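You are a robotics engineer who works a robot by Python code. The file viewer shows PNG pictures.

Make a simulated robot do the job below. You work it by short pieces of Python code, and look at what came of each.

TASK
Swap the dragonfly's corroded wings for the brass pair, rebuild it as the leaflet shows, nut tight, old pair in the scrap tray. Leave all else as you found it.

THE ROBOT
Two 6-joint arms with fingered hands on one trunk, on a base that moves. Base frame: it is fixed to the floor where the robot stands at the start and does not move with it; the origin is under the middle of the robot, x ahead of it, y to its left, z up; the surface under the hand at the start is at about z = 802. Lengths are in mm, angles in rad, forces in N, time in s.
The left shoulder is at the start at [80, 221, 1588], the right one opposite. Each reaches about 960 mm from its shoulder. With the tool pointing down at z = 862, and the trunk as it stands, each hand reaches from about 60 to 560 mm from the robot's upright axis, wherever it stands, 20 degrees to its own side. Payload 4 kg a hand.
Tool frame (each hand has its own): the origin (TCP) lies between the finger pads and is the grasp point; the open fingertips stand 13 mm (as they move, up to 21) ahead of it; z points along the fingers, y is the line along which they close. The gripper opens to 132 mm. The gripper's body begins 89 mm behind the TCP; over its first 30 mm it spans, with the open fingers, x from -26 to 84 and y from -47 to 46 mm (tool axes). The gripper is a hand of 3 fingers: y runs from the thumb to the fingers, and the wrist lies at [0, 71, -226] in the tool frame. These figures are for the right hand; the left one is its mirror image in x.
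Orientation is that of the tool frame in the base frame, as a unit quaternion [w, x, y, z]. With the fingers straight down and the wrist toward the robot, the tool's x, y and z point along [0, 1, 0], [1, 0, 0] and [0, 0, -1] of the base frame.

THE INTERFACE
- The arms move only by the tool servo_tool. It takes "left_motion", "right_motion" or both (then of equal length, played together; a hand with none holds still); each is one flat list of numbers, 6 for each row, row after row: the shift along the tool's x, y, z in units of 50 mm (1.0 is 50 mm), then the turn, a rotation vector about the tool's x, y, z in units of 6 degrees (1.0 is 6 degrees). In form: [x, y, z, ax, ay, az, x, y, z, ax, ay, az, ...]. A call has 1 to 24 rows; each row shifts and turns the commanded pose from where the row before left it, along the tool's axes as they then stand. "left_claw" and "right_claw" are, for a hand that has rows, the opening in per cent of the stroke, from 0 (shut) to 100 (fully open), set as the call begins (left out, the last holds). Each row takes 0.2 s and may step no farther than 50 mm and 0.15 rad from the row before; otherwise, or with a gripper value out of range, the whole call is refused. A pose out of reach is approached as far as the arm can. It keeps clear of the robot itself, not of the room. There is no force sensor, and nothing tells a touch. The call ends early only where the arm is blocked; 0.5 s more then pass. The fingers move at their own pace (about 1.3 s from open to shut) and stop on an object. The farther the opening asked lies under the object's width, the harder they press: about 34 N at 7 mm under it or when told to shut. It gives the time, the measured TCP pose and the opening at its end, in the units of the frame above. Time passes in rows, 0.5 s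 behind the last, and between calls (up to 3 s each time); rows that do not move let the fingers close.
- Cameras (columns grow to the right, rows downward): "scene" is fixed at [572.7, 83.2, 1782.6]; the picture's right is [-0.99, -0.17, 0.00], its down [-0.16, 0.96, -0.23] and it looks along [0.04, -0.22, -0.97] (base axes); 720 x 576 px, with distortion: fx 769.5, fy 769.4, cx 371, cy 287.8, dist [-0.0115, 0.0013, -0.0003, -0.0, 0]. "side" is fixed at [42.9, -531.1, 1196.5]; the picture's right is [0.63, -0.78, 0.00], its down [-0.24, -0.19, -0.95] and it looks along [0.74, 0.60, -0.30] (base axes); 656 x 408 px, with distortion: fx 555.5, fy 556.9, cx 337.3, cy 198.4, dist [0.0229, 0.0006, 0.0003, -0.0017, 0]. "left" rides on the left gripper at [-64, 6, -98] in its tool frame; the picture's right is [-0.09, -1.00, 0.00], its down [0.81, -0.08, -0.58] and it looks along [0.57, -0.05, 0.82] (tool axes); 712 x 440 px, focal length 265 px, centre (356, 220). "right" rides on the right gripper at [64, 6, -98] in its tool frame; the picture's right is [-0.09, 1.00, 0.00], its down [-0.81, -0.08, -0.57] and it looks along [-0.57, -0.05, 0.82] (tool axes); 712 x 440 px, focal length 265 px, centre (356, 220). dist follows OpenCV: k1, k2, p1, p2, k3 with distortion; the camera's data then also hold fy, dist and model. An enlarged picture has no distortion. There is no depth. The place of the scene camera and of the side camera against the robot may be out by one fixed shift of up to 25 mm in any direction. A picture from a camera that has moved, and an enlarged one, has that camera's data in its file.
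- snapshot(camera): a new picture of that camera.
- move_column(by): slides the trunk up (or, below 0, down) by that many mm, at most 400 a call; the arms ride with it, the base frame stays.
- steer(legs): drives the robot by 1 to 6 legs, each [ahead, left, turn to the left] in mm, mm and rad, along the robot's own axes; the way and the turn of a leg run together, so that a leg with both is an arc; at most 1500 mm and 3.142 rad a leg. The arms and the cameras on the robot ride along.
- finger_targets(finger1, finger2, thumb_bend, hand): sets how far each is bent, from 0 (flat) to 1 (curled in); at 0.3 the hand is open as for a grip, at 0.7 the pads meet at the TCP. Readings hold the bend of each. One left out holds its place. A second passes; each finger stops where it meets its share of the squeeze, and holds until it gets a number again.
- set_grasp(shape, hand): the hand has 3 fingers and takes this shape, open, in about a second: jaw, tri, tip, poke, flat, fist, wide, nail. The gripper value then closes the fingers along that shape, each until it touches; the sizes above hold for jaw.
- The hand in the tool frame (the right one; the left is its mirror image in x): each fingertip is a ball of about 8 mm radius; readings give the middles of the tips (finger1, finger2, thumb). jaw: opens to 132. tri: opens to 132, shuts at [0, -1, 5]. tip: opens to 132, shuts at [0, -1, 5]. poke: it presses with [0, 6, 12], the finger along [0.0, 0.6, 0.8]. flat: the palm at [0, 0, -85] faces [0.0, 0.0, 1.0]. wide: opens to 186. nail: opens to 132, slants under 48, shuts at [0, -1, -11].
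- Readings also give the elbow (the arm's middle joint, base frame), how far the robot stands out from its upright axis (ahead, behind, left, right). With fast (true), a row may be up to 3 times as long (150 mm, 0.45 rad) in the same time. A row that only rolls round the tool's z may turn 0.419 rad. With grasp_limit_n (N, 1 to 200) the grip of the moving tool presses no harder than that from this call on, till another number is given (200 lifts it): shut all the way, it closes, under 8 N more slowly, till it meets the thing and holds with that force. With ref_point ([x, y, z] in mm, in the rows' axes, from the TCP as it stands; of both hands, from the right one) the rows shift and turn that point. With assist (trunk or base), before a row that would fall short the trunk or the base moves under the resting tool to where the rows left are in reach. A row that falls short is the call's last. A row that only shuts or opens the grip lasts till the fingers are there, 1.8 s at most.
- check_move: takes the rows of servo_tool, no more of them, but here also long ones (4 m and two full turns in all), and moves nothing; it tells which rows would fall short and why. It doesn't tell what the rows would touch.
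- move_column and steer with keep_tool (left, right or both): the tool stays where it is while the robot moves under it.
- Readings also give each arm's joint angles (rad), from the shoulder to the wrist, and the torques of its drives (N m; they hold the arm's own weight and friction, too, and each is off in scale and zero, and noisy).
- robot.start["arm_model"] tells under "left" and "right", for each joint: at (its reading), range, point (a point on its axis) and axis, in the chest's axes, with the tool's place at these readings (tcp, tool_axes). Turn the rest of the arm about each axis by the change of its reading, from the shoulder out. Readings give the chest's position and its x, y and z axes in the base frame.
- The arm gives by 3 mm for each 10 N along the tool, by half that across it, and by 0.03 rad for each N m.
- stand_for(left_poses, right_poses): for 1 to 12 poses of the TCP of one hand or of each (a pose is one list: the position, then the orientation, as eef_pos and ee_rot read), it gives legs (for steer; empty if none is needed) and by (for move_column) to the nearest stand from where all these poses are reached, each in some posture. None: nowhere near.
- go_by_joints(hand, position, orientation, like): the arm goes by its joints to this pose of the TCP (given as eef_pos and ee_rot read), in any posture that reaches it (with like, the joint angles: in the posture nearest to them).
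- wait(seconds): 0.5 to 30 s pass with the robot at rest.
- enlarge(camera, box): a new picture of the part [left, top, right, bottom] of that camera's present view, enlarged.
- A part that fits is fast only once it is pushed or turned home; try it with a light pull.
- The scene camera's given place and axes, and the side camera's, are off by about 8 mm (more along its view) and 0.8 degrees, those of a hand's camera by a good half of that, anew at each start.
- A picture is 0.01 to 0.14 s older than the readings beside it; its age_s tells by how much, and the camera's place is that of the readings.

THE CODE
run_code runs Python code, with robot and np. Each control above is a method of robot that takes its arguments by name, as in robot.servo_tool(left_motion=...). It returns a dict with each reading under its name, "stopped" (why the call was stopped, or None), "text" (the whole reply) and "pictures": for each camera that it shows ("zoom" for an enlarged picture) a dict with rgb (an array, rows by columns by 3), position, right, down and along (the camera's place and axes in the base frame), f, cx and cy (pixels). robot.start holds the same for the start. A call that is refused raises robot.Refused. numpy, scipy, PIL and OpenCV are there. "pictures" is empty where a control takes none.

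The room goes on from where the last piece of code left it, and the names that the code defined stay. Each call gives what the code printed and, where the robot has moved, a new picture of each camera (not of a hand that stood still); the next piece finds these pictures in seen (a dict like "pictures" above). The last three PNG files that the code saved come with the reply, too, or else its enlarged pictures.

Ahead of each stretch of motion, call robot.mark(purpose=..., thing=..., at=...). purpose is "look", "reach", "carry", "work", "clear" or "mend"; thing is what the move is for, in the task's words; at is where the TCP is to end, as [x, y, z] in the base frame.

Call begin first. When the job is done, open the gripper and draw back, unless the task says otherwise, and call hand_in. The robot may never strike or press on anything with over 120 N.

Request:
begin()

```text
The code runs in /workdir/runs/start0.
clock: 0.0
left_eef_pos: [619.7, 280.1, 985.4]
left_ee_rot: [-0.001, 0.707, 0.707, 0.0]
left_width: 132.0
left_shape: jaw
left_bend: [0.3, 0.3, 0.3]
left_fingertips: [[-11.7, 74.3, 5.0], [12.3, 74.0, 5.8], [-0.2, -75.3, 4.7]]
left_joint angles: [0.098, 0.784, 0.0, 0.494, -0.068, -1.97, -0.103]
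left_joint torques: [0.59, 22.32, 0.19, 6.55, -0.07, -0.53, -0.02]
left_elbow: [370.8, 249.2, 1347.8]
right_eef_pos: [605.0, -314.3, 985.4]
right_ee_rot: [-0.001, 0.707, 0.708, -0.001]
right_width: 131.8
right_shape: jaw
right_bend: [0.3, 0.3, 0.3]
right_fingertips: [[11.8, 74.5, 4.9], [-11.6, 74.3, 5.2], [-0.4, -75.2, 4.5]]
right_joint angles: [0.157, 0.716, 0.0, 0.621, -0.112, -2.025, -0.171]
right_joint torques: [-0.4, 19.32, 0.54, 5.95, -0.08, -0.46, -0.04]
right_elbow: [350.2, -265.7, 1332.7]
trunk travel left (down, up): [-840.0, 0.0]
robot x, y, heading: [0.2, -0.4, 0.003]
stands out: [747.0, 290.0, 323.0, 360.0]
chest position: [5.3, 0.1, 1587.1]
chest axes: [[1.0, 0.0, -0.0037], [0.0, 1.0, 0.0001], [0.0037, -0.0001, 1.0]]
at 0 s; pictures: scene, right, left, side
```

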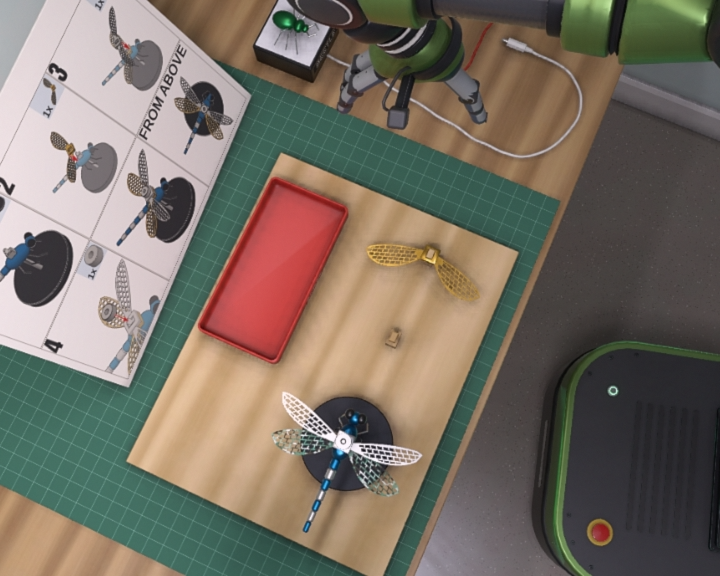

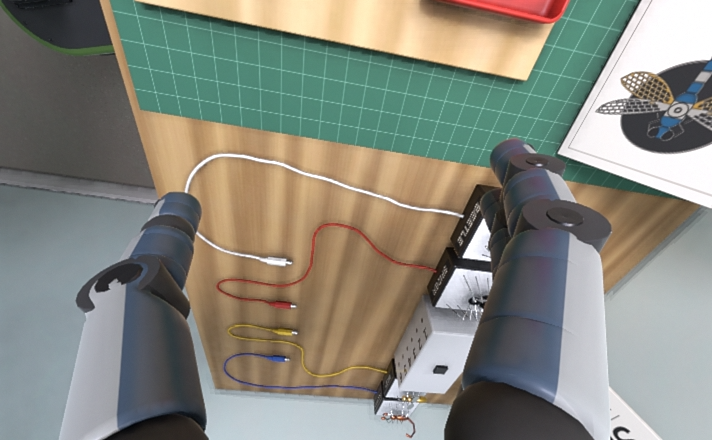

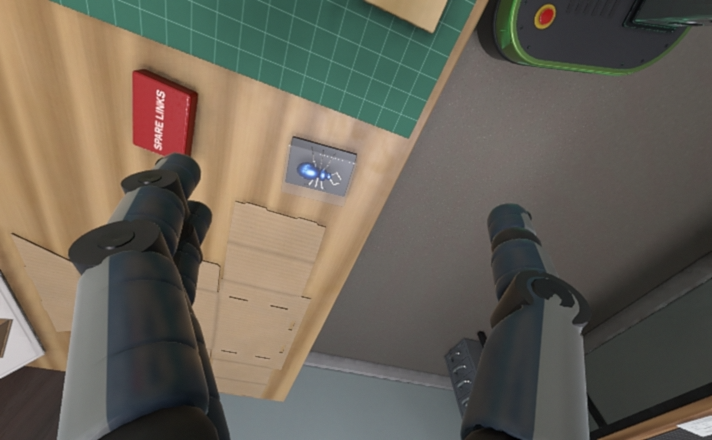

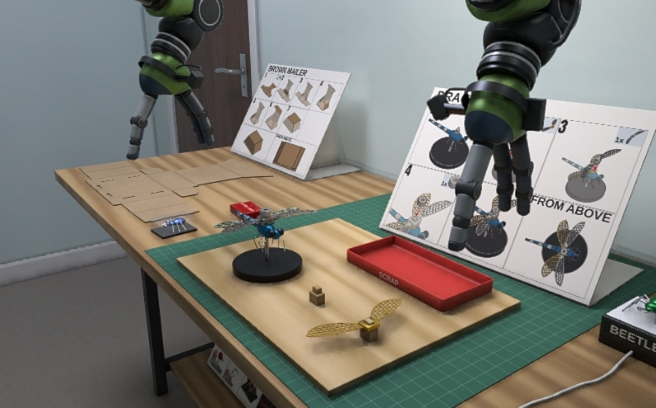

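```python
from PIL import Image
import cv2
print(robot.start.keys())
def sv(p,name):
    Image.fromarray(p['rgb']).save(name)
def zoom(cam,box,name):
    r=robot.enlarge(camera=cam,box=box)
    p=r['pictures']['zoom']; sv(p,name); return p
z1=zoom('scene',[0,0,260,210],'a.png')
z2=zoom('scene',[0,190,260,400],'b.png')
z3=zoom('scene',[260,380,440,540],'c.png')
print({k:(v if k!='rgb' else v.shape) for k,v in z1.items()})
print(robot.start['arm_model'])
```

```text
dict_keys(['stopped', 'text', 'clock', 'left_eef_pos', 'left_ee_rot', 'left_width', 'left_shape', 'left_bend', 'left_fingertips', 'left_joint angles', 'left_joint torques', 'left_elbow', 'right_eef_pos', 'right_ee_rot', 'right_width', 'right_shape', 'right_bend', 'right_fingertips', 'right_joint angles', 'right_joint torques', 'right_elbow', 'trunk travel left (down, up)', 'robot x, y, heading', 'stands out', 'chest position', 'chest axes', 'pictures', 'arm_model'])
{'position': array([ 572.7,   83.2, 1782.6]), 'right': array([-0.9862, -0.1654,  0.    ]), 'down': array([-0.1611,  0.9606, -0.2266]), 'along': array([ 0.0375, -0.2235, -0.974 ]), 'f': 2109.5, 'cx': 1022.6, 'cy': 791.7, 'age_s': 0.099, 'rgb': (579, 720, 3)}
{'left': {'at': [0.09844, 0.78418, 0.0, 0.49393, -0.06842, -1.97065, -0.10228], 'range': [[-1.8675, 1.8675], [-1.15192, 2.16421], [0.0, 0.0], [0.03491, 2.56563], [-2.86234, 2.86234], [-2.00713, 2.00713], [-3.00197, 3.00197]], 'point': [[73.7, 221.0, 104.0], [74.1, 221.0, 0.4], [153.5, 228.8, -79.0], [365.3, 249.7, -237.2], [458.9, 258.9, -304.8], [680.8, 280.8, -371.1], [636.1, 280.8, -425.0]], 'axis': [[-0.0037, 0.0001, 1.0], [0.0984, -0.9952, 0.0005], [0.0, 0.0, 0.0], [0.0984, -0.9952, 0.0005], [-0.9539, -0.0941, 0.285], [0.0788, -0.9948, -0.065], [0.6381, 0.0002, 0.7699]], 'slides': [False, False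, False, False, False, False, False], 'tcp': [611.4, 280.7, -597.1], 'tool_axes': [[-0.0001, 1.0, -0.0002], [1.0, 0.0001, 0.0061], [0.0061, -0.0002, -1.0]]}, 'right': {'at': [0.15725, 0.71593, 0.0, 0.62099, -0.1117, -2.02476, -0.17034], 'range': [[-1.8675, 1.8675], [-1.15192, 2.16421], [0.0, 0.0], [0.03491, 2.56563], [-2.86234, 2.86234], [-2.00713, 2.00713], [-3.00197, 3.00197]], 'point': [[73.7, -220.7, 104.1], [74.1, -220.7, 0.4], [147.3, -232.2, -84.2], [346.4, -263.7, -256.6], [443.1, -279.0, -318.5], [666.8, -314.5, -371.5], [622.1, -314.4, -425.4]], 'axis': [[0.0037, -0.0001, -1.0], [-0.1566, -0.9877, -0.0005], [0.0, 0.0, 0.0], [-0.1566, -0.9877, -0.0005], [0.9616, -0.1524, -0.2281], [-0.1305, -0.9855, 0.1081], [-0.6386, 0.0002, -0.7695]], 'slides': [False, False, False, False, False, False, False], 'tcp': [597.3, -314.4, -597.5], 'tool_axes': [[0.0, 1.0, 0.0002], [1.0, 0.0, 0.0054], [0.0054, 0.0002, -1.0]]}}
at 0 s; pictures: a.png, b.png, c.png
```

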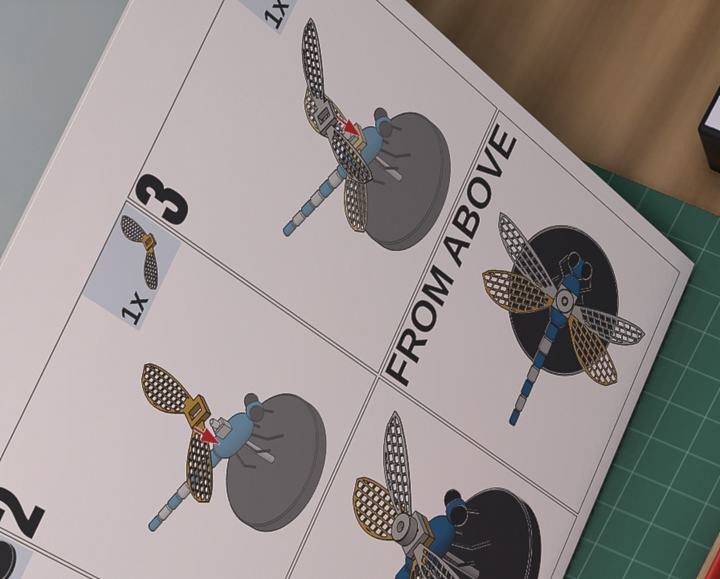

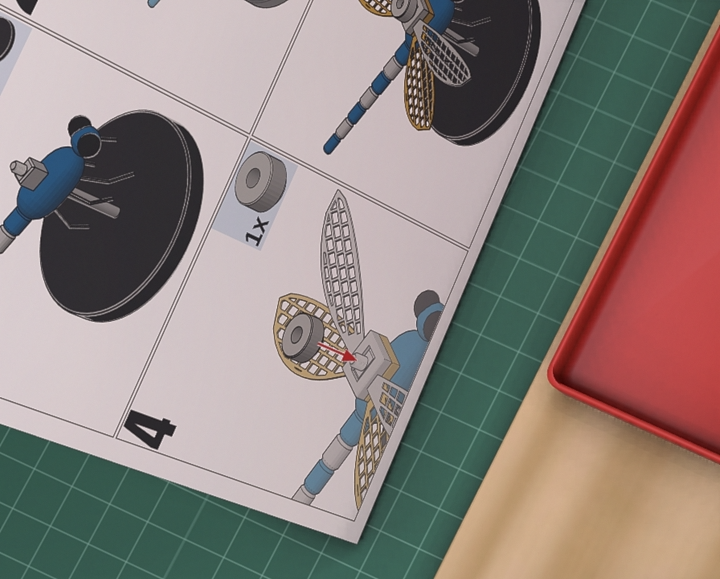

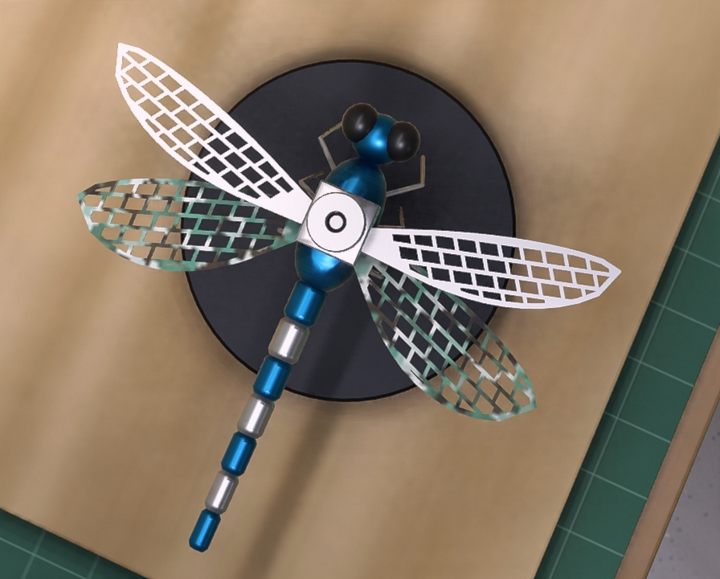

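```python
z4=zoom('scene',[360,225,490,355],'a.png')
z5=zoom('side',[205,180,330,290],'b.png')
z6=zoom('side',[295,270,415,360],'c.png')
for z in (z4,z5,z6): print({k:(v if k!='rgb' else v.shape) for k,v in z.items()})
```

```text
{'position': array([ 572.7,   83.2, 1782.6]), 'right': array([-0.9862, -0.1654,  0.    ]), 'down': array([-0.1611,  0.9606, -0.2266]), 'along': array([ 0.0375, -0.2235, -0.974 ]), 'f': 3423.0, 'cx': 119.6, 'cy': 279.3, 'age_s': 0.099, 'rgb': (579, 720, 3)}
{'position': array([  42.9, -531.1, 1196.5]), 'right': array([ 0.6261, -0.7798,  0.    ]), 'down': array([-0.2364, -0.1898, -0.953 ]), 'along': array([ 0.7431,  0.5966, -0.3031]), 'f': 2086.7, 'cx': 589.4, 'cy': 68.7, 'age_s': 0.11, 'rgb': (412, 656, 3)}
{'position': array([  42.9, -531.1, 1196.5]), 'right': array([ 0.6261, -0.7798,  0.    ]), 'down': array([-0.2364, -0.1898, -0.953 ]), 'along': array([ 0.7431,  0.5966, -0.3031]), 'f': 2556.2, 'cx': 246.2, 'cy': -328.6, 'age_s': 0.11, 'rgb': (412, 656, 3)}
at 0 s; pictures: a.png, b.png, c.png
```

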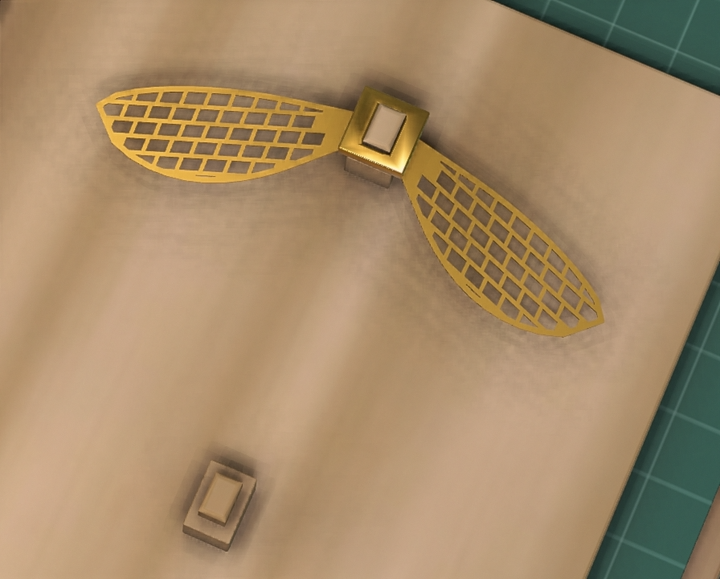

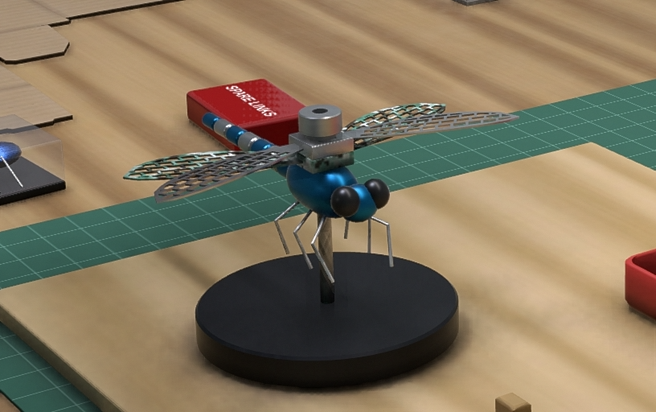

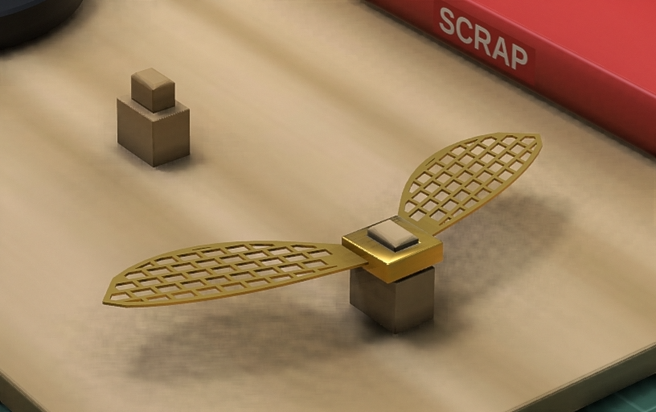

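```python
z7=zoom('side',[380,80,650,310],'a.png')
z8=zoom('side',[240,195,295,245],'b.png')
z9=zoom('scene',[314,412,374,472],'c.png')
for z in (z7,z8,z9): print({k:(v if k!='rgb' else v.shape) for k,v in z.items()})
```

```text
{'position': array([  42.9, -531.1, 1196.5]), 'right': array([ 0.6261, -0.7798,  0.    ]), 'down': array([-0.2364, -0.1898, -0.953 ]), 'along': array([ 0.7431,  0.5966, -0.3031]), 'f': 997.4, 'cx': 54.2, 'cy': 211.8, 'age_s': 0.11, 'rgb': (412, 656, 3)}
{'position': array([  42.9, -531.1, 1196.5]), 'right': array([ 0.6261, -0.7798,  0.    ]), 'down': array([-0.2364, -0.1898, -0.953 ]), 'along': array([ 0.7431,  0.5966, -0.3031]), 'f': 4586.1, 'cx': 903.6, 'cy': 27.7, 'age_s': 0.11, 'rgb': (412, 656, 3)}
{'position': array([ 572.7,   83.2, 1782.6]), 'right': array([-0.9862, -0.1654,  0.    ]), 'down': array([-0.1611,  0.9606, -0.2266]), 'along': array([ 0.0375, -0.2235, -0.974 ]), 'f': 7403.7, 'cx': 619.8, 'cy': -1195.9, 'age_s': 0.099, 'rgb': (579, 720, 3)}
at 0 s; pictures: a.png, b.png, c.png
```

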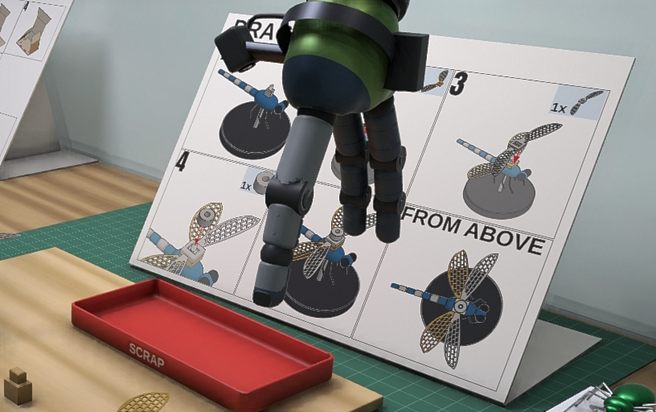

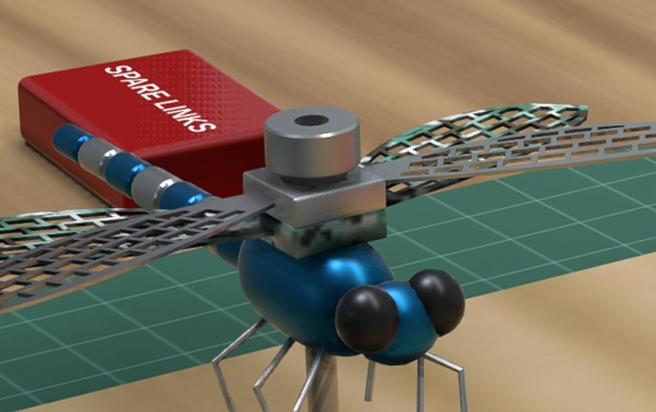

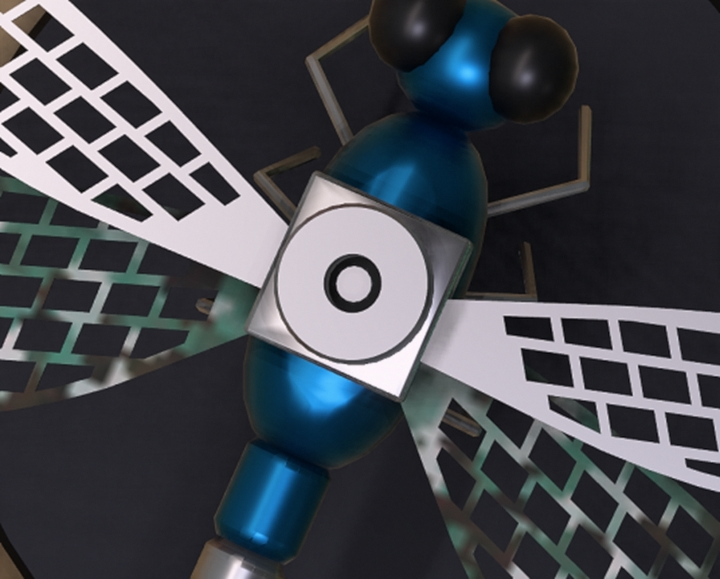

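```python
from scipy.spatial.transform import Rotation as Rot
def ray(p,u,v):
    d=np.array(p['along'])+np.array(p['right'])*(u-p['cx'])/p['f']+np.array(p['down'])*(v-p['cy'])/p['f']
    return np.array(p['position'],float),d/np.linalg.norm(d)
def tri(*obs):
    A=np.zeros((3,3));b=np.zeros(3);rs=[]
    for p,u,v in obs:
        o,d=ray(p,u,v);M=np.eye(3)-np.outer(d,d);A+=M;b+=M@o;rs.append((o,d))
    X=np.linalg.solve(A,b)
    return X.round(1),[round(float(np.linalg.norm(np.cross(X-o,d))),1) for o,d in rs]
def onz(p,u,v,z):
    o,d=ray(p,u,v);return (o+d*(z-o[2])/d[2]).round(1)
def proj(p,X):
    d=np.array(X,float)-np.array(p['position'])
    zz=d@np.array(p['along'])
    return np.array([p['cx']+p['f']*(d@np.array(p['right']))/zz,p['cy']+p['f']*(d@np.array(p['down']))/zz])
print('nut top',tri((z9,353,283),(z8,311,121)))
print('brass peg top',tri((z4,383,127),(z6,393,232)))
print('free peg top',tri((z4,221,496),(z6,153,76)))
print('brass tipR',tri((z4,603,321),(z6,104,303)))
print('brass tipL',tri((z4,97,105),(z6,541,137)))
print('silver tipR',tri((z3,620,271),(z5,156,198)))
print('silver tipL',tri((z3,119,44),(z5,518,116)))
print('old tipR',tri((z3,536,406),(z5,123,178)))
print('old tipL',tri((z3,79,196),(z5,445,105)))
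print('tail',tri((z3,199,545),(z5,206,118)))
S=robot.start['pictures']
print({k:(v if k!='rgb' else v.shape) for k,v in S['scene'].items()})
print('board corners',tri((S['scene'],518,251),(S['side'],330,390)),tri((S['scene'],281,153),(S['side'],522,303)),tri((S['scene'],127,460),(S['side'],336,217)))
```

```text
nut top (array([606.6,  62.1, 920.4]), [1.0, 1.0])
brass peg top (array([ 540.6, -185.2,  847.8]), [2.8, 2.8])
free peg top (array([569.7, -74.2, 847.2]), [1.6, 1.6])
brass tipR (array([ 471.7, -142. ,  842.3]), [1.6, 1.6])
brass tipL (array([ 622.1, -180.1,  840.7]), [2.7, 2.7])
silver tipR (array([518.5,  61.7, 908.9]), [0.5, 0.5])
silver tipL (array([683.2,  19.8, 907.1]), [1.8, 1.8])
old tipR (array([537.6, 105.7, 901. ]), [0.2, 0.2])
old tipL (array([687.7,  67.3, 900.7]), [1.1, 1.1])
tail (array([632.6, 164.4, 888.3]), [0.7, 0.7])
{'position': array([ 572.7,   83.2, 1782.6]), 'right': array([-0.9862, -0.1654,  0.    ]), 'down': array([-0.1611,  0.9606, -0.2266]), 'along': array([ 0.0375, -0.2235, -0.974 ]), 'f': 769.5, 'cx': 371.0, 'cy': 287.8, 'fy': 769.4, 'dist': array([-0.0115,  0.0013, -0.0003, -0.    ,  0.    ]), 'model': 'radial', 'age_s': 0.099, 'rgb': (576, 720, 3)}
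board corners (array([ 428.8, -214.3,  825.2]), [2.3, 2.3]) (array([ 757.3, -297.2,  818.9]), [3.9, 3.9]) (array([864.2, 127. , 823.3]), [3.7, 3.7])
at 0 s; pictures: none, as the robot has not moved
```

```python
f1=zoom('side',[430,150,550,260],'a.png')
f2=zoom('scene',[320,30,500,140],'b.png')
f3=zoom('side',[110,80,230,170],'c.png')
```

```text
at 0 s; pictures: a.png, b.png, c.png
```

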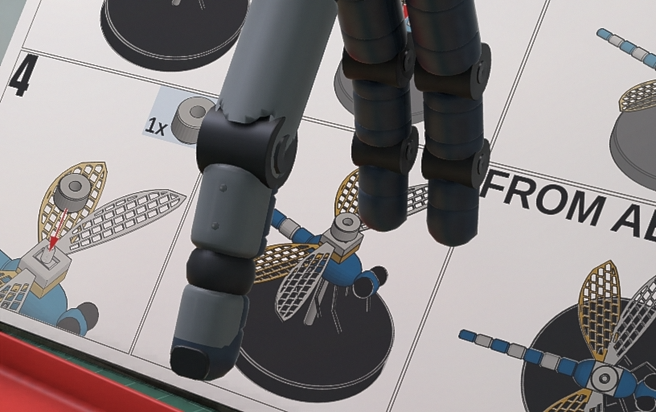

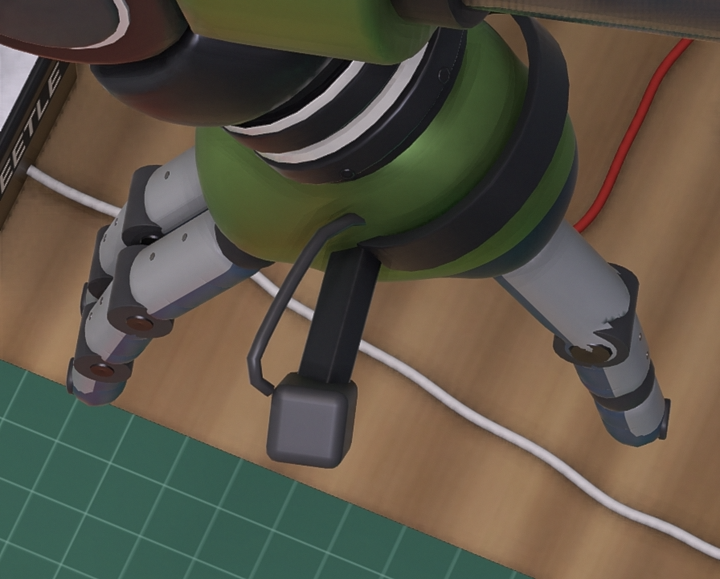

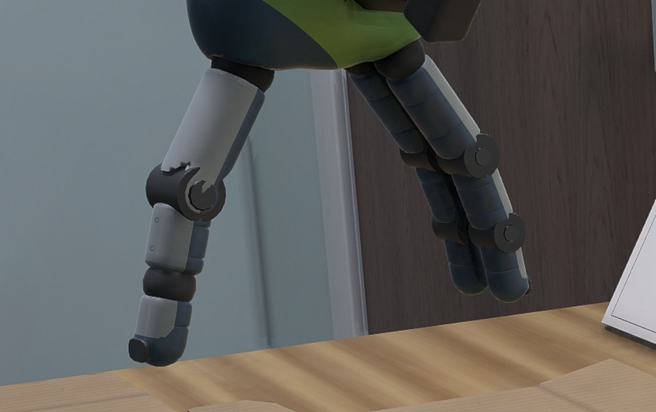

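```python
f1=zoom('scene',[155,65,250,165],'a.png')
f2=zoom('scene',[75,235,175,375],'b.png')
f3=zoom('scene',[30,70,130,205],'c.png')
```

```text
at 0 s; pictures: a.png, b.png, c.png
```

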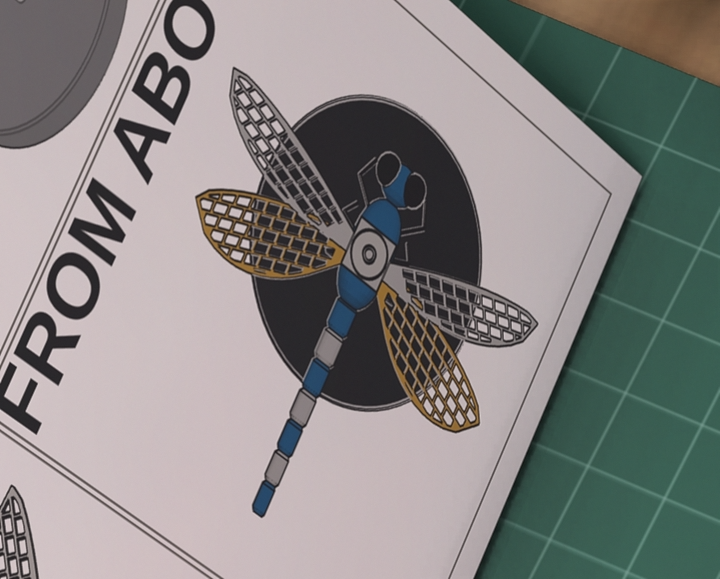

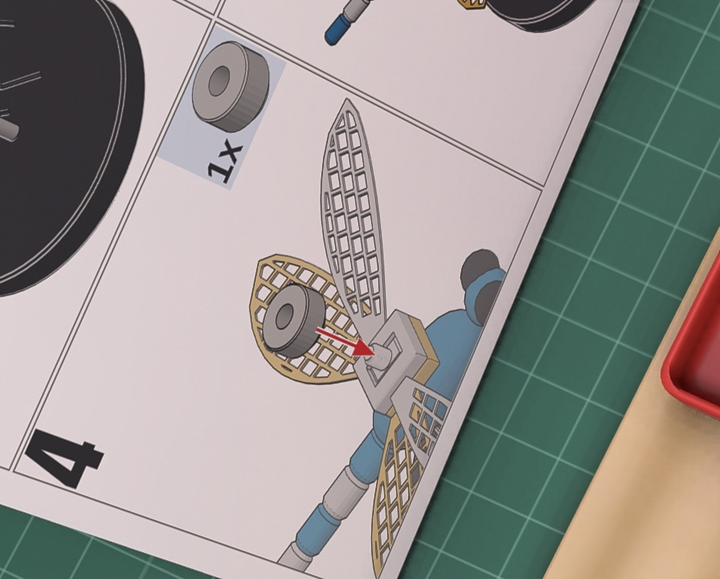

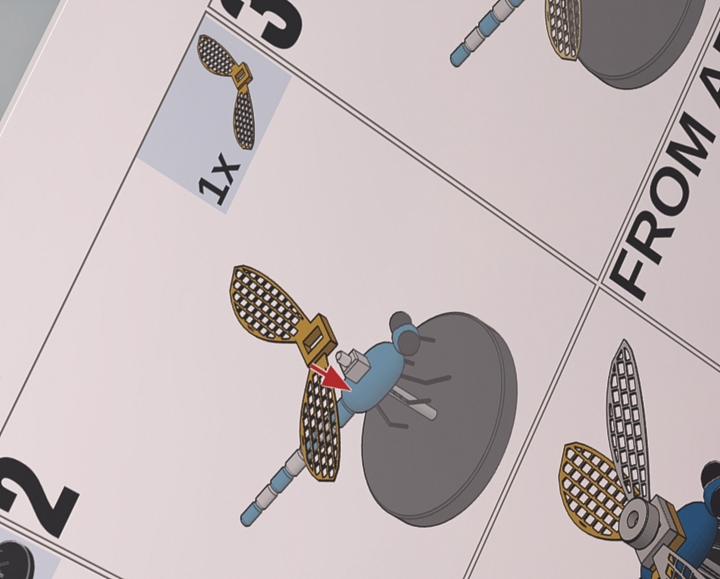

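```python
g1=robot.enlarge(camera='side',box=[430,150,550,260])['pictures']['zoom']
g2=robot.enlarge(camera='scene',box=[320,30,500,140])['pictures']['zoom']
g3=robot.enlarge(camera='side',box=[110,80,230,170])['pictures']['zoom']
def RM(q): return Rot.from_quat([q[1],q[2],q[3],q[0]]).as_matrix()
st=robot.start
def tips(r,h): 
    R=RM(r[h+'_ee_rot']);return np.array(r[h+'_eef_pos'])+np.array(r[h+'_fingertips'])@R.T
def draw(p,pts,name,rad=8):
    im=p['rgb'].copy()
    for X in pts:
        uv=proj(p,X);zz=(np.array(X)-p['position'])@p['along']
        cv2.circle(im,(int(round(uv[0])),int(round(uv[1]))),max(1,int(rad*p['f']/zz)),(255,255,0),1)
    Image.fromarray(im).save(name)
draw(g1,tips(st,'right'),'a.png');draw(g2,tips(st,'right'),'b.png');draw(g3,tips(st,'left'),'c.png')
print([proj(g1,X).round() for X in tips(st,'right')],[proj(g2,X).round() for X in tips(st,'right')],[proj(g3,X).round() for X in tips(st,'left')])
print('eyes',tri((z9,534,68),(z8,366,317)),tri((z9,418,20),(z8,436,300)))
print('silver hub corners',tri((z9,472,241),(z8,296,198)),tri((z9,317,172),(z8,385,181)),tri((z9,403,402),(z8,243,172)))
```

```text
[array([435., 219.]), array([507., 234.]), array([266., 365.])] [array([ 58., 374.]), array([ 73., 300.]), array([587., 414.])] [array([556., 293.]), array([517., 288.]), array([211., 356.])]
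eyes (array([590.8,  33.2, 893. ]), [0.9, 0.9]) (array([605.4,  29.9, 892.7]), [0.9, 0.9])
silver hub corners (array([594.5,  54.7, 910.1]), [0.6, 0.6]) (array([613.3,  50.1, 909.3]), [0.9, 0.9]) (array([599.2,  73.9, 909.7]), [0.6, 0.6])
at 0 s; pictures: a.png, b.png, c.png
```

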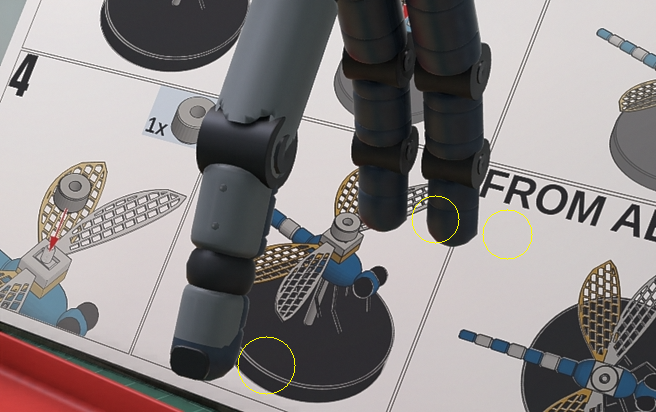

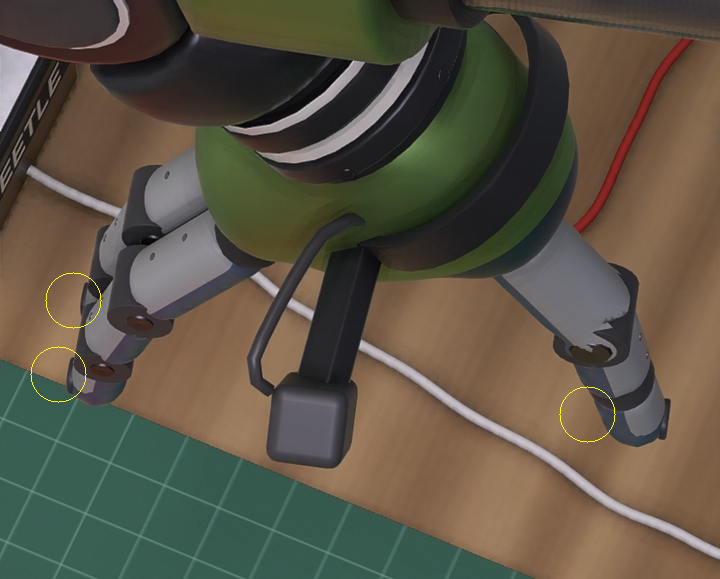

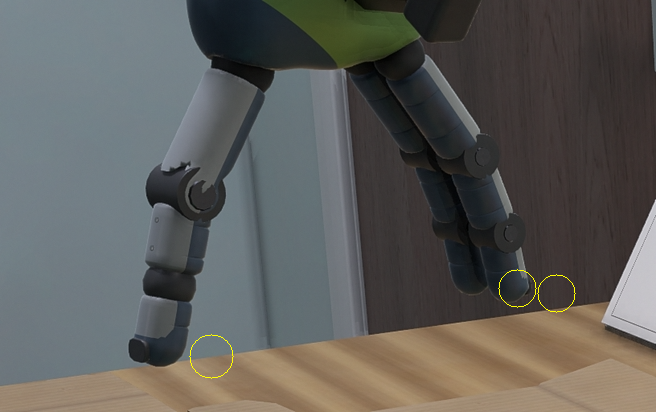

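```python
tp=tips(st,'right')
a=tri((g1,207,351),(g2,635,418));b=tri((g1,383,208),(g2,98,378))
print(a,tp[2]-a[0],b,tp[0]-b[0])
# arm model
AM=st['arm_model']
def fk(h,q,chest=np.array(st['chest position']),cax=np.array(st['chest axes'])):
    m=AM[h];R=np.eye(3);t=np.zeros(3);pts=[]
    for i in range(7):
        ax=np.array(m['axis'][i]);p=np.array(m['point'][i]);pts.append(R@p+t)
        if np.linalg.norm(ax)<.5: continue
        Ri=Rot.from_rotvec(ax/np.linalg.norm(ax)*(q[i]-m['at'][i])).as_matrix()
        t=R@(p-Ri@p)+t;R=R@Ri
    P=R@np.array(m['tcp'])+t;Rt=R@np.array(m['tool_axes']).T
    return chest+cax.T@P,cax.T@Rt,[chest+cax.T@x for x in pts]
def Ryaw(deg):
    # tool z down; tool y at heading deg in base
    a=np.radians(deg);y=np.array([np.cos(a),np.sin(a),0]);z=np.array([0,0,-1.]);return np.c_[np.cross(y,z),y,z]
from scipy.optimize import least_squares
def ik(h,P,R,q0,dz=0):
    idx=[0,1,3,4,5,6]
    def f(x):
        q=np.zeros(7);q[idx]=x;p,r,_=fk(h,q)
        return np.r_[(p+[0,0,dz]-P)/200,Rot.from_matrix(r.T@R).as_rotvec()]
    s=least_squares(f,np.array(q0)[idx]);q=np.zeros(7);q[idx]=s.x;return q,s.cost
for h in ('left','right'):
    print(h,fk(h,AM[h]['at'])[0])
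    for sg in (1,-1):
        q=AM[h]['at']
        for yw in range(0,sg*200,sg*30):
            q,c=ik(h,np.array([620,60,920.]),Ryaw(yw),q)
            print(yw,q.round(2),round(c,5))
```

```text
(array([ 515.1, -308.3,  989.3]), [3.5, 3.5]) [14.68822013 -6.50629808 -8.18740384] (array([ 664.7, -294.9,  987.9]), [4.6, 4.6]) [14.76909796 -7.49472149 -7.61055703]
left [614.49073 280.85971 987.76589]
0 [-0.26  0.85  0.    0.21  0.17 -1.61  0.22] 0.01428
30 [-0.21  0.84  0.    0.21  0.44 -1.52  0.6 ] 0.00752
60 [-0.17  0.82  0.    0.21  0.67 -1.34  0.96] 0.00082
90 [-0.17  1.    0.   -0.23  0.94 -0.9   1.08] 0.0
120 [-0.2   1.09  0.   -0.48  1.38 -0.51  1.07] 0.0
150 [-0.26  1.12  0.   -0.59  2.28 -0.23  0.64] 0.0
180 [-0.33  1.12  0.   -0.59  4.15 -0.25 -0.74] 0.0
0 [-0.26  0.85  0.    0.21  0.17 -1.61  0.22] 0.01428
-30 [-0.31  0.85  0.    0.21 -0.13 -1.62 -0.18] 0.01471
-60 [-0.37  0.84  0.    0.21 -0.42 -1.53 -0.56] 0.00841
-90 [-0.4   0.82  0.    0.21 -0.65 -1.36 -0.92] 0.00129
-120 [-0.41  0.61  0.    0.61 -0.74 -1.23 -1.41] 0.0
-150 [-0.39  0.44  0.    0.88 -0.66 -0.97 -1.94] 0.0
-180 [-0.33  0.36  0.    1.01 -0.32 -0.73 -2.64] 0.0
right [ 600.38925 -314.24025  987.35855]
0 [-0.43  0.86  0.    0.21  0.27 -1.52  0.35] 0.04037
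30 [-0.48  0.87  0.    0.21 -0.03 -1.56 -0.03] 0.04587
60 [-0.53  0.86  0.    0.21 -0.32 -1.5  -0.42] 0.03821
90 [-0.57  0.85  0.    0.21 -0.58 -1.36 -0.79] 0.02201
120 [-0.59  0.83  0.    0.21 -0.76 -1.14 -1.13] 0.00665
150 [-0.58  0.81  0.    0.21 -0.85 -0.86 -1.51] 8e-05
180 [-0.54  0.58  0.    0.66 -0.55 -0.69 -2.27] 0.0
0 [-0.43  0.86  0.    0.21  0.27 -1.52  0.35] 0.04037
-30 [-0.39  0.85  0.    0.21  0.54 -1.39  0.72] 0.02503
-60 [-0.37  0.83  0.    0.21  0.74 -1.18  1.07] 0.00884
-90 [-0.37  0.82  0.    0.21  0.85 -0.91  1.44] 0.00044
-120 [-0.41  0.99  0.   -0.2   1.13 -0.44  1.54] 0.0
-150 [-0.47  1.03  0.   -0.31  0.98 -0.04  2.12] 0.0
-180 [-0.54  1.    0.   -0.24  1.96  0.36  1.58] 0.0
at 0 s; pictures: none, as the robot has not moved
```

```python
OFF=np.array([14.7,-7,-7.9])
for dz in (-100,-160,-220):
  for h in ('left','right'):
    print(h,dz)
    for sg in (1,-1):
        q=AM[h]['at']
        for yw in range(0,sg*215,sg*30):
            q,c=ik(h,np.array([621,55,912.]),Ryaw(yw),q,dz)
            if yw%60==0 or abs(yw)>140: print('  ',yw,q.round(2),round(c,5))
print(robot.check_move.__doc__)
```

```text
left -100
   0 [-0.26  0.97  0.    0.21  0.18 -1.85  0.25] 6e-05
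   60 [-0.18  1.24  0.   -0.44  0.71 -1.18  0.82] 0.0
   120 [-0.2   1.37  0.   -0.84  1.52 -0.5   0.91] 0.0
   150 [-0.27  1.4   0.   -0.92  2.47 -0.27  0.46] 0.0
   180 [-0.34  1.39  0.   -0.92  4.   -0.29 -0.57] 0.0
   210 [-0.4   1.37  0.   -0.82  4.84 -0.54 -0.93] 0.0
   0 [-0.26  0.97  0.    0.21  0.18 -1.85  0.25] 6e-05
   -60 [-0.38  1.11  0.   -0.11 -0.41 -1.58 -0.55] 0.0
   -120 [-0.42  1.32  0.   -0.65 -0.98 -0.88 -0.93] 0.0
   -150 [-0.4   1.37  0.   -0.82 -1.44 -0.54 -0.93] 0.0
   -180 [-0.34  1.39  0.   -0.92 -2.29 -0.29 -0.57] 0.0
   -210 [-0.27  1.4   0.   -0.92 -3.82 -0.27  0.46] 0.0
right -100
   0 [-0.42  0.98  0.    0.21  0.27 -1.75  0.39] 0.00701
   60 [-0.53  0.98  0.    0.21 -0.33 -1.73 -0.48] 0.0059
   120 [-0.59  1.17  0.   -0.26 -0.79 -1.12 -1.07] 0.0
   150 [-0.57  1.28  0.   -0.54 -1.09 -0.7  -1.19] 0.0
   180 [-0.53  1.33  0.   -0.7  -1.55 -0.33 -1.17] 0.0
   210 [-0.46  1.35  0.   -0.74 -0.39  0.1  -2.8 ] 0.0
   0 [-0.42  0.98  0.    0.21  0.27 -1.75  0.39] 0.00701
   -60 [-0.36  1.14  0.   -0.17  0.74 -1.21  1.04] 0.0
   -120 [-0.4   1.33  0.   -0.68  1.43 -0.4   1.2 ] 0.0
   -150 [-0.46  1.35  0.   -0.74  2.75 -0.1   0.35] 0.0
   -180 [-0.53  1.33  0.   -0.7   4.74 -0.33 -1.17] 0.0
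   -210 [-0.57  1.28  0.   -0.54  5.19 -0.7  -1.19] 0.0
left -160
   0 [-0.26  0.8   0.    0.73  0.21 -2.19  0.33] 0.0
   60 [-0.18  0.6   0.    1.08  0.69 -1.87  1.37] 0.0
   120 [-0.2   0.38  0.    1.43  0.52 -1.33  2.3 ] 0.0
   150 [-0.27  0.33  0.    1.5   0.18 -1.16  2.87] 0.0
   180 [-0.34  0.33  0.    1.5  -0.23 -1.17  3.5 ] 0.0
   210 [-0.4   0.39  0.    1.41 -0.55 -1.37  4.05] 0.0
   0 [-0.26  0.8   0.    0.73  0.21 -2.19  0.33] 0.0
   -60 [-0.38  0.73  0.    0.85 -0.48 -2.11 -0.81] 0.0
   -120 [-0.42  0.5   0.    1.25 -0.7  -1.64 -1.76] 0.0
   -150 [-0.4   0.39  0.    1.41 -0.55 -1.37 -2.23] 0.0
   -180 [-0.34  0.33  0.    1.5  -0.23 -1.17 -2.79] 0.0
   -210 [-0.27  0.33  0.    1.5   0.18 -1.16 -3.41] 0.0
right -160
   0 [-0.42  1.06  0.    0.21  0.28 -1.89  0.43] 0.00055
   60 [-0.53  1.06  0.    0.21 -0.34 -1.87 -0.52] 0.00027
   120 [-0.59  1.37  0.   -0.52 -0.82 -1.08 -1.02] 0.0
   150 [-0.57  1.45  0.   -0.74 -1.12 -0.69 -1.16] 0.0
   180 [-0.53  1.5   0.   -0.87 -1.58 -0.33 -1.14] 0.0
   210 [-0.46  1.51  0.   -0.91 -0.36  0.11 -2.83] 0.0
   0 [-0.42  1.06  0.    0.21  0.28 -1.89  0.43] 0.00055
   -60 [-0.36  1.35  0.   -0.47  0.76 -1.16  0.99] 0.0
   -120 [-0.4   1.49  0.   -0.85  1.46 -0.4   1.17] 0.0
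   -150 [-0.46  1.51  0.   -0.91  2.78 -0.11  0.32] 0.0
   -180 [-0.53  1.5   0.   -0.87  4.7  -0.33 -1.14] 0.0
   -210 [-0.57  1.45  0.   -0.74  5.17 -0.69 -1.16] 0.0
left -220
   0 [-0.26  0.78  0.    0.93  0.25 -2.38  0.38] 0.0
   60 [-0.18  0.61  0.    1.23  0.73 -2.    1.49] 0.0
   120 [-0.2   0.42  0.    1.55  0.5  -1.47  2.38] 0.0
   150 [-0.27  0.37  0.    1.63  0.17 -1.32  2.9 ] 0.0
   180 [-0.34  0.37  0.    1.62 -0.22 -1.33  3.46] 0.0
   210 [-0.4   0.43  0.    1.53 -0.54 -1.5   3.97] 0.0
   0 [-0.26  0.78  0.    0.93  0.25 -2.38  0.38] 0.0
   -60 [-0.38  0.72  0.    1.03 -0.55 -2.26 -0.92] 0.0
   -120 [-0.42  0.52  0.    1.39 -0.71 -1.76 -1.87] 0.0
   -150 [-0.4   0.43  0.    1.53 -0.54 -1.5  -2.31] 0.0
   -180 [-0.34  0.37  0.    1.62 -0.22 -1.33 -2.82] 0.0
   -210 [-0.27  0.37  0.    1.63  0.17 -1.32 -3.38] 0.0
right -220
   0 [-0.42  0.97  0.    0.57  0.32 -2.17  0.52] 0.0
   60 [-0.53  0.95  0.    0.61 -0.39 -2.15 -0.64] 0.0
   120 [-0.59  0.68  0.    1.11 -0.71 -1.78 -1.67] 0.0
   150 [-0.57  0.57  0.    1.3  -0.61 -1.52 -2.12] 0.0
   180 [-0.53  0.49  0.    1.43 -0.34 -1.31 -2.63] 0.0
   210 [-0.46  0.47  0.    1.47  0.04 -1.24 -3.2 ] 0.0
   0 [-0.42  0.97  0.    0.57  0.32 -2.17  0.52] 0.0
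   -60 [-0.36  0.71  0.    1.06  0.72 -1.83  1.57] 0.0
   -120 [-0.4   0.51  0.    1.41  0.41 -1.34  2.52] 0.0
   -150 [-0.46  0.47  0.    1.47  0.04 -1.24  3.08] 0.0
   -180 [-0.53  0.49  0.    1.43 -0.34 -1.31  3.65] 0.0
   -210 [-0.57  0.57  0.    1.3  -0.61 -1.52  4.16] 0.0
None
at 0 s; pictures: none, as the robot has not moved
```

```python
def ik2(h,P,R,q0,dz=0):
    idx=[0,1,3,4,5,6]
    def f(x):
        q=np.zeros(7);q[idx]=x;p,r,_=fk(h,q)
        return np.r_[(p+[0,0,dz]-P)/200,Rot.from_matrix(r.T@R).as_rotvec()]
    x0=np.array(q0)[idx].copy();x0[2]=max(x0[2],0.5)
    lo=np.array([-9,-9,0.215,-9,-9,-9]);s=least_squares(f,x0,bounds=(lo,9));q=np.zeros(7);q[idx]=s.x;return q,s.cost
for dz in (-105,-115,-125):
    print('dz',dz)
    for sg in (1,-1):
        q=AM['left']['at']
        for yw in range(0,sg*200,sg*15):
            q,c=ik2('left',np.array([621,55,917.]),Ryaw(yw),q,dz)
            if abs(yw) in (0,15,30,45,150,180,195): print('  ',yw,q.round(2),round(c,5))
for P in ([621,55,900],[621,55,960],[555,-192,842],[584,-81,842],[745,-160,830],[600,-240,985]):
    q=AM['right']['at']
    for yw in (-30,-60,-90,-104.3): q,c=ik2('right',np.array(P,float),Ryaw(yw),q,-115)
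    print(P,q.round(2),round(c,5))
print('tray',[onz(S['scene'],u,v,840)+OFF for u,v in ((274,178),(349,206),(277,363),(198,326))])
```

```text
dz -105
   0 [-0.26  0.92  0.    0.34  0.18 -1.93  0.27] 0.0
   15 [-0.24  0.84  0.    0.5   0.34 -1.95  0.53] 0.0
   30 [-0.21  0.76  0.    0.65  0.48 -1.92  0.78] 0.0
   45 [-0.19  0.68  0.    0.78  0.59 -1.85  1.03] 0.0
   150 [-0.27  0.32  0.    1.38  0.19 -1.02  2.84] 0.0
   180 [-0.34  0.32  0.    1.37 -0.25 -1.04  3.54] 0.0
   195 [-0.37  0.35  0.    1.33 -0.44 -1.13  3.85] 0.0
   0 [-0.26  0.92  0.    0.34  0.18 -1.93  0.27] 0.0
   -15 [-0.29  0.98  0.    0.22  0.02 -1.89  0.03] 1e-05
   -30 [-0.32  0.95  0.    0.27 -0.14 -1.91 -0.2 ] 0.0
   -45 [-0.35  0.86  0.    0.46 -0.3  -1.95 -0.45] 0.0
   -150 [-0.4   0.39  0.    1.27 -0.57 -1.25 -2.15] 0.0
   -180 [-0.34  0.32  0.    1.37 -0.25 -1.04 -2.75] 0.0
   -195 [-0.3   0.31  0.    1.38 -0.03 -1.   -3.09] 0.0
dz -115
   0 [-0.26  0.87  0.    0.47  0.19 -2.01  0.29] 0.0
   15 [-0.24  0.81  0.    0.58  0.35 -2.    0.55] 0.0
   30 [-0.21  0.74  0.    0.7   0.49 -1.96  0.8 ] 0.0
   45 [-0.19  0.68  0.    0.83  0.59 -1.88  1.06] 0.0
   150 [-0.27  0.32  0.    1.4   0.19 -1.05  2.85] 0.0
   180 [-0.34  0.32  0.    1.4  -0.25 -1.07  3.53] 0.0
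   195 [-0.37  0.35  0.    1.36 -0.43 -1.15  3.84] 0.0
   0 [-0.26  0.87  0.    0.47  0.19 -2.01  0.29] 0.0
   -15 [-0.29  0.9   0.    0.41  0.02 -2.01  0.03] 0.0
   -30 [-0.32  0.88  0.    0.45 -0.14 -2.01 -0.22] 0.0
   -45 [-0.35  0.83  0.    0.55 -0.3  -2.01 -0.47] 0.0
   -150 [-0.4   0.39  0.    1.3  -0.57 -1.27 -2.17] 0.0
   -180 [-0.34  0.32  0.    1.4  -0.25 -1.07 -2.76] 0.0
   -195 [-0.3   0.31  0.    1.41 -0.03 -1.03 -3.09] 0.0
dz -125
   0 [-0.26  0.84  0.    0.56  0.19 -2.07  0.3 ] 0.0
   15 [-0.24  0.79  0.    0.64  0.35 -2.05  0.56] 0.0
   30 [-0.21  0.73  0.    0.75  0.49 -1.99  0.82] 0.0
   45 [-0.19  0.67  0.    0.87  0.6  -1.91  1.08] 0.0
   150 [-0.27  0.32  0.    1.43  0.19 -1.08  2.85] 0.0
   180 [-0.34  0.33  0.    1.42 -0.24 -1.09  3.52] 0.0
   195 [-0.37  0.35  0.    1.39 -0.42 -1.18  3.83] 0.0
   0 [-0.26  0.84  0.    0.56  0.19 -2.07  0.3 ] 0.0
   -15 [-0.29  0.86  0.    0.51  0.02 -2.07  0.04] 0.0
   -30 [-0.32  0.85  0.    0.54 -0.15 -2.07 -0.23] 0.0
   -45 [-0.35  0.81  0.    0.62 -0.31 -2.05 -0.49] 0.0
   -150 [-0.4   0.39  0.    1.33 -0.56 -1.3  -2.18] 0.0
   -180 [-0.34  0.33  0.    1.42 -0.24 -1.09 -2.76] 0.0
   -195 [-0.3   0.32  0.    1.44 -0.03 -1.06 -3.1 ] 0.0
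[621, 55, 900] [-0.38  0.53  0.    1.03  0.6  -1.17  2.07] 0.0
[621, 55, 960] [-0.38  0.52  0.    1.22  0.57 -1.32  2.17] 0.0
[555, -192, 842] [ 0.09  0.22  0.    1.32  0.69 -1.45  1.68] 0.0
[584, -81, 842] [-0.14  0.32  0.    1.19  0.67 -1.27  1.84] 0.0
[745, -160, 830] [ 0.    0.87  0.    0.22  0.83 -0.95  1.36] 0.01666
[600, -240, 985] [ 0.17  0.38  0.    1.51  0.71 -1.77  1.84] 0.0
tray [array([ 772.4, -263.9,  832.1]), array([ 669.6, -242.2,  832.1]), array([722. , -27.3, 832.1]), array([827.7, -56.4, 832.1])]
at 0 s; pictures: none, as the robot has not moved
```

```python
from scipy.spatial.transform import Slerp
LAST=dict(st); LOG=[]
def upd(r):
    global LAST
    LAST={**LAST,**{k:v for k,v in r.items()}}
    if r.get('stopped'): print('STOPPED',r['stopped'])
    return r
def pose(h,r=None):
    r=r or LAST;return np.array(r[h+'_eef_pos'],float),RM(r[h+'_ee_rot'])
def yawof(R): return float(np.degrees(np.arctan2(R[1,1],R[0,1])))
def show(h,r=None):
    r=r or LAST;P,R=pose(h,r)
    print(h,P,'yaw %.2f'%yawof(R),'z-axis',R[:,2].round(4),'w',r[h+'_width'],'tips',r[h+'_fingertips'],'q',r[h+'_joint angles'],'tq',r[h+'_joint torques'],'t',r['clock'],'trunk',r['trunk travel left (down, up)'])
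def to_rows(P0,R0,poses):
    out=[];P,R=P0,R0
    for Pn,Rn in poses:
        out+=list(R.T@(Pn-P)/50)+list(Rot.from_matrix(R.T@Rn).as_rotvec()/np.radians(6));P,R=Pn,Rn
    return [float(x) for x in out]
def path(P0,R0,wps,v=35,w=0.13,n=None,ease=True,smooth=0):
    # wps: list of (P,R); returns poses along a rounded polyline
    Ps=[np.array(P0,float)]+[np.array(p,float) for p,_ in wps];Rs=[R0]+[r for _,r in wps]
    L=[max(np.linalg.norm(Ps[i+1]-Ps[i])/v,Rot.from_matrix(Rs[i].T@Rs[i+1]).magnitude()/w,1e-3) for i in range(len(wps))]
    T=np.r_[0,np.cumsum(L)]
    if n is None: n=int(np.ceil(T[-1]))+(2 if ease and T[-1]>2 else 0)
    n=max(n,1);wt=np.ones(n)
    if ease and n>=5: wt[0]=wt[-1]=.35;wt[1]=wt[-2]=.7
    s=np.cumsum(wt)/wt.sum()*T[-1];s[-1]=T[-1];s=np.clip(s,0,T[-1])
    sl=Slerp(T,Rot.from_matrix(np.array(Rs)))
    PP=np.array([[np.interp(x,T,[p[k] for p in Ps]) for k in range(3)] for x in s])
    for _ in range(smooth):
        Q=np.vstack([Ps[0],PP]);PP[:-1]=.25*Q[:-2]+.5*Q[1:-1]+.25*Q[2:]
    return [(PP[i],sl(s[i]).as_matrix()) for i in range(n)]
def plan(h,wps,**k):
    P,R=pose(h);return to_rows(P,R,path(P,R,wps,**k))
def go(h,wps,claw=None,extra=None,**k):
    rows=plan(h,wps,**k);a={h+'_motion':rows}
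    if claw is not None: a[h+'_claw']=claw
    if extra: a.update(extra)
    r=upd(robot.servo_tool(**a));show(h);return r
def chk(h,wps,**k):
    r=robot.check_move(**{h+'_motion':plan(h,wps,**k)});print(r['text']);return r
def keep(name,r,cam):
    LOG.append(dict(name=name,cam=cam,pic=r['pictures'][cam],P=pose(cam)[0],R=pose(cam)[1],tips=LAST[cam+'_fingertips']))
keep('start',st,'left');keep('start',st,'right')
wp=[([621,55,1030],Ryaw(60))]
c=chk('left',wp)
print(onz(S['scene'],315,82,850)+OFF,onz(S['scene'],335,28,850)+OFF)
```

```text
left hand would fall short: row 3, 4, 6, 7 (row 3: joint 5 at its end (1 is at the shoulder); short by 9.0 mm and 0.035 rad; another posture of the arm reaches the last pose; with assist the robot looks for a place from which the rows are in reach)
left fingertips at the last pose, as now bent (base frame): [[665.0, 113.0, 1027.0], [644.0, 125.0, 1027.0], [580.0, -10.0, 1028.0]]
[ 743.  -402.   842.1] [ 730.8 -485.   842.1]
at 0 s; pictures: scene, side
```

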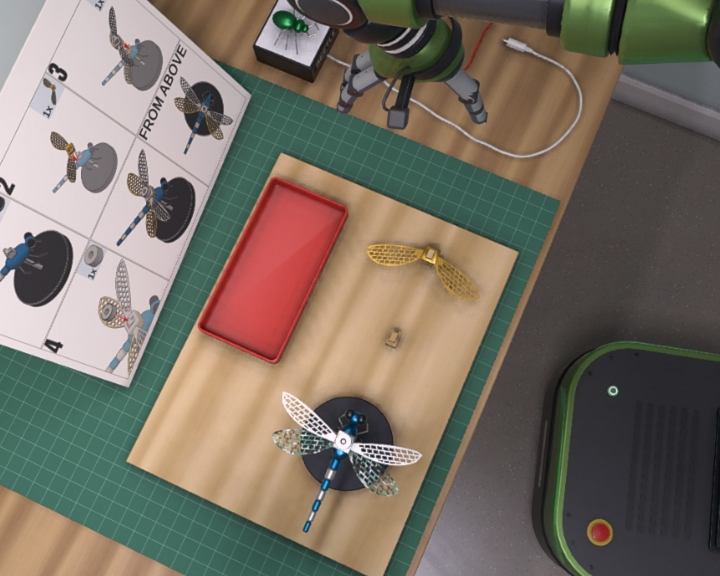

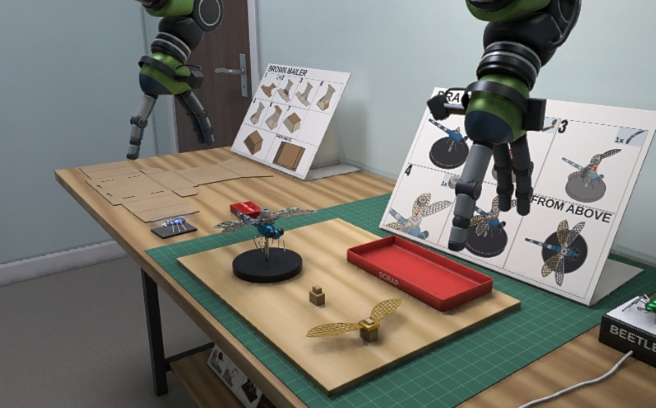

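```python
wp=[([621,165,985],Ryaw(33)),([621,55,1018],Ryaw(60))]
c=chk('left',wp,smooth=2)
if 'would fall short' not in c['text']:
    robot.mark(purpose='reach',thing='nut',at=[621,55,1018])
    r=go('left',wp,claw=30,smooth=2)
    print(r['text'])
    keep('L1',r,'left')
    L1=zoom('left',[236,80,476,300],'a.png')
```

```text
every row is in reach
left fingertips at the last pose, as now bent (base frame): [[665.0, 114.0, 1015.0], [644.0, 126.0, 1015.0], [580.0, -10.0, 1016.0]]
left [ 617.5   56.5 1020.9] yaw 59.98 z-axis [-0.0035 -0.0053 -1.    ] w 40.3 tips [[-12.4, 27.7, 4.1], [11.6, 27.2, 5.2], [-0.1, -28.9, 3.4]] q [-0.176, 0.581, 0.0, 0.963, 0.668, -1.768, 1.285] tq [0.49, 19.56, 0.07, 7.19, 0.49, -0.21, 0.02] t 3.5 trunk [-840.0, 0.0]
clock: 3.5
left_eef_pos: [617.5, 56.5, 1020.9]
left_ee_rot: [-0.001, 0.259, 0.966, -0.003]
left_width: 40.3
left_shape: jaw
left_bend: [0.58, 0.58, 0.58]
left_fingertips: [[-12.4, 27.7, 4.1], [11.6, 27.2, 5.2], [-0.1, -28.9, 3.4]]
left_joint angles: [-0.176, 0.581, 0.0, 0.963, 0.668, -1.768, 1.285]
left_joint torques: [0.49, 19.56, 0.07, 7.19, 0.49, -0.21, 0.02]
left_elbow: [317.4, 177.6, 1295.5]
right_eef_pos: [604.3, -314.9, 985.1]
right_ee_rot: [-0.002, 0.707, 0.708, -0.001]
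right_width: 131.8
right_shape: jaw
right_bend: [0.3, 0.3, 0.3]
right_fingertips: [[11.8, 74.5, 4.9], [-11.6, 74.3, 5.2], [-0.4, -75.2, 4.5]]
right_joint angles: [0.157, 0.721, 0.0, 0.613, -0.112, -2.023, -0.171]
right_joint torques: [-0.56, 19.44, 0.95, 6.41, -0.04, -0.39, -0.07]
right_elbow: [351.5, -261.7, 1330.8]
left joints allow a turn about the tool's z of: [4.363, -1.571]
trunk travel left (down, up): [-840.0, 0.0]
robot x, y, heading: [0.2, -0.4, 0.003]
stands out: [735.0, 290.0, 303.0, 360.0]
chest position: [6.2, -1.3, 1586.4]
chest axes: [[1.0, 0.0, -0.0035], [0.0, 1.0, 0.0006], [0.0035, -0.0006, 1.0]]
Traceback (most recent call last):
  File "code12", line 8, in <module>
    keep('L1',r,'left')
    ~~~~^^^^^^^^^^^^^^^
  File "code11", line 44, in keep
    LOG.append(dict(name=name,cam=cam,pic=r['pictures'][cam],P=pose(cam)[0],R=pose(cam)[1],tips=LAST[cam+'_fingertips']))
                                          ~~~~~~~~~~~~~^^^^^
KeyError: 'left'
at 4 s; pictures: scene, left, side
```

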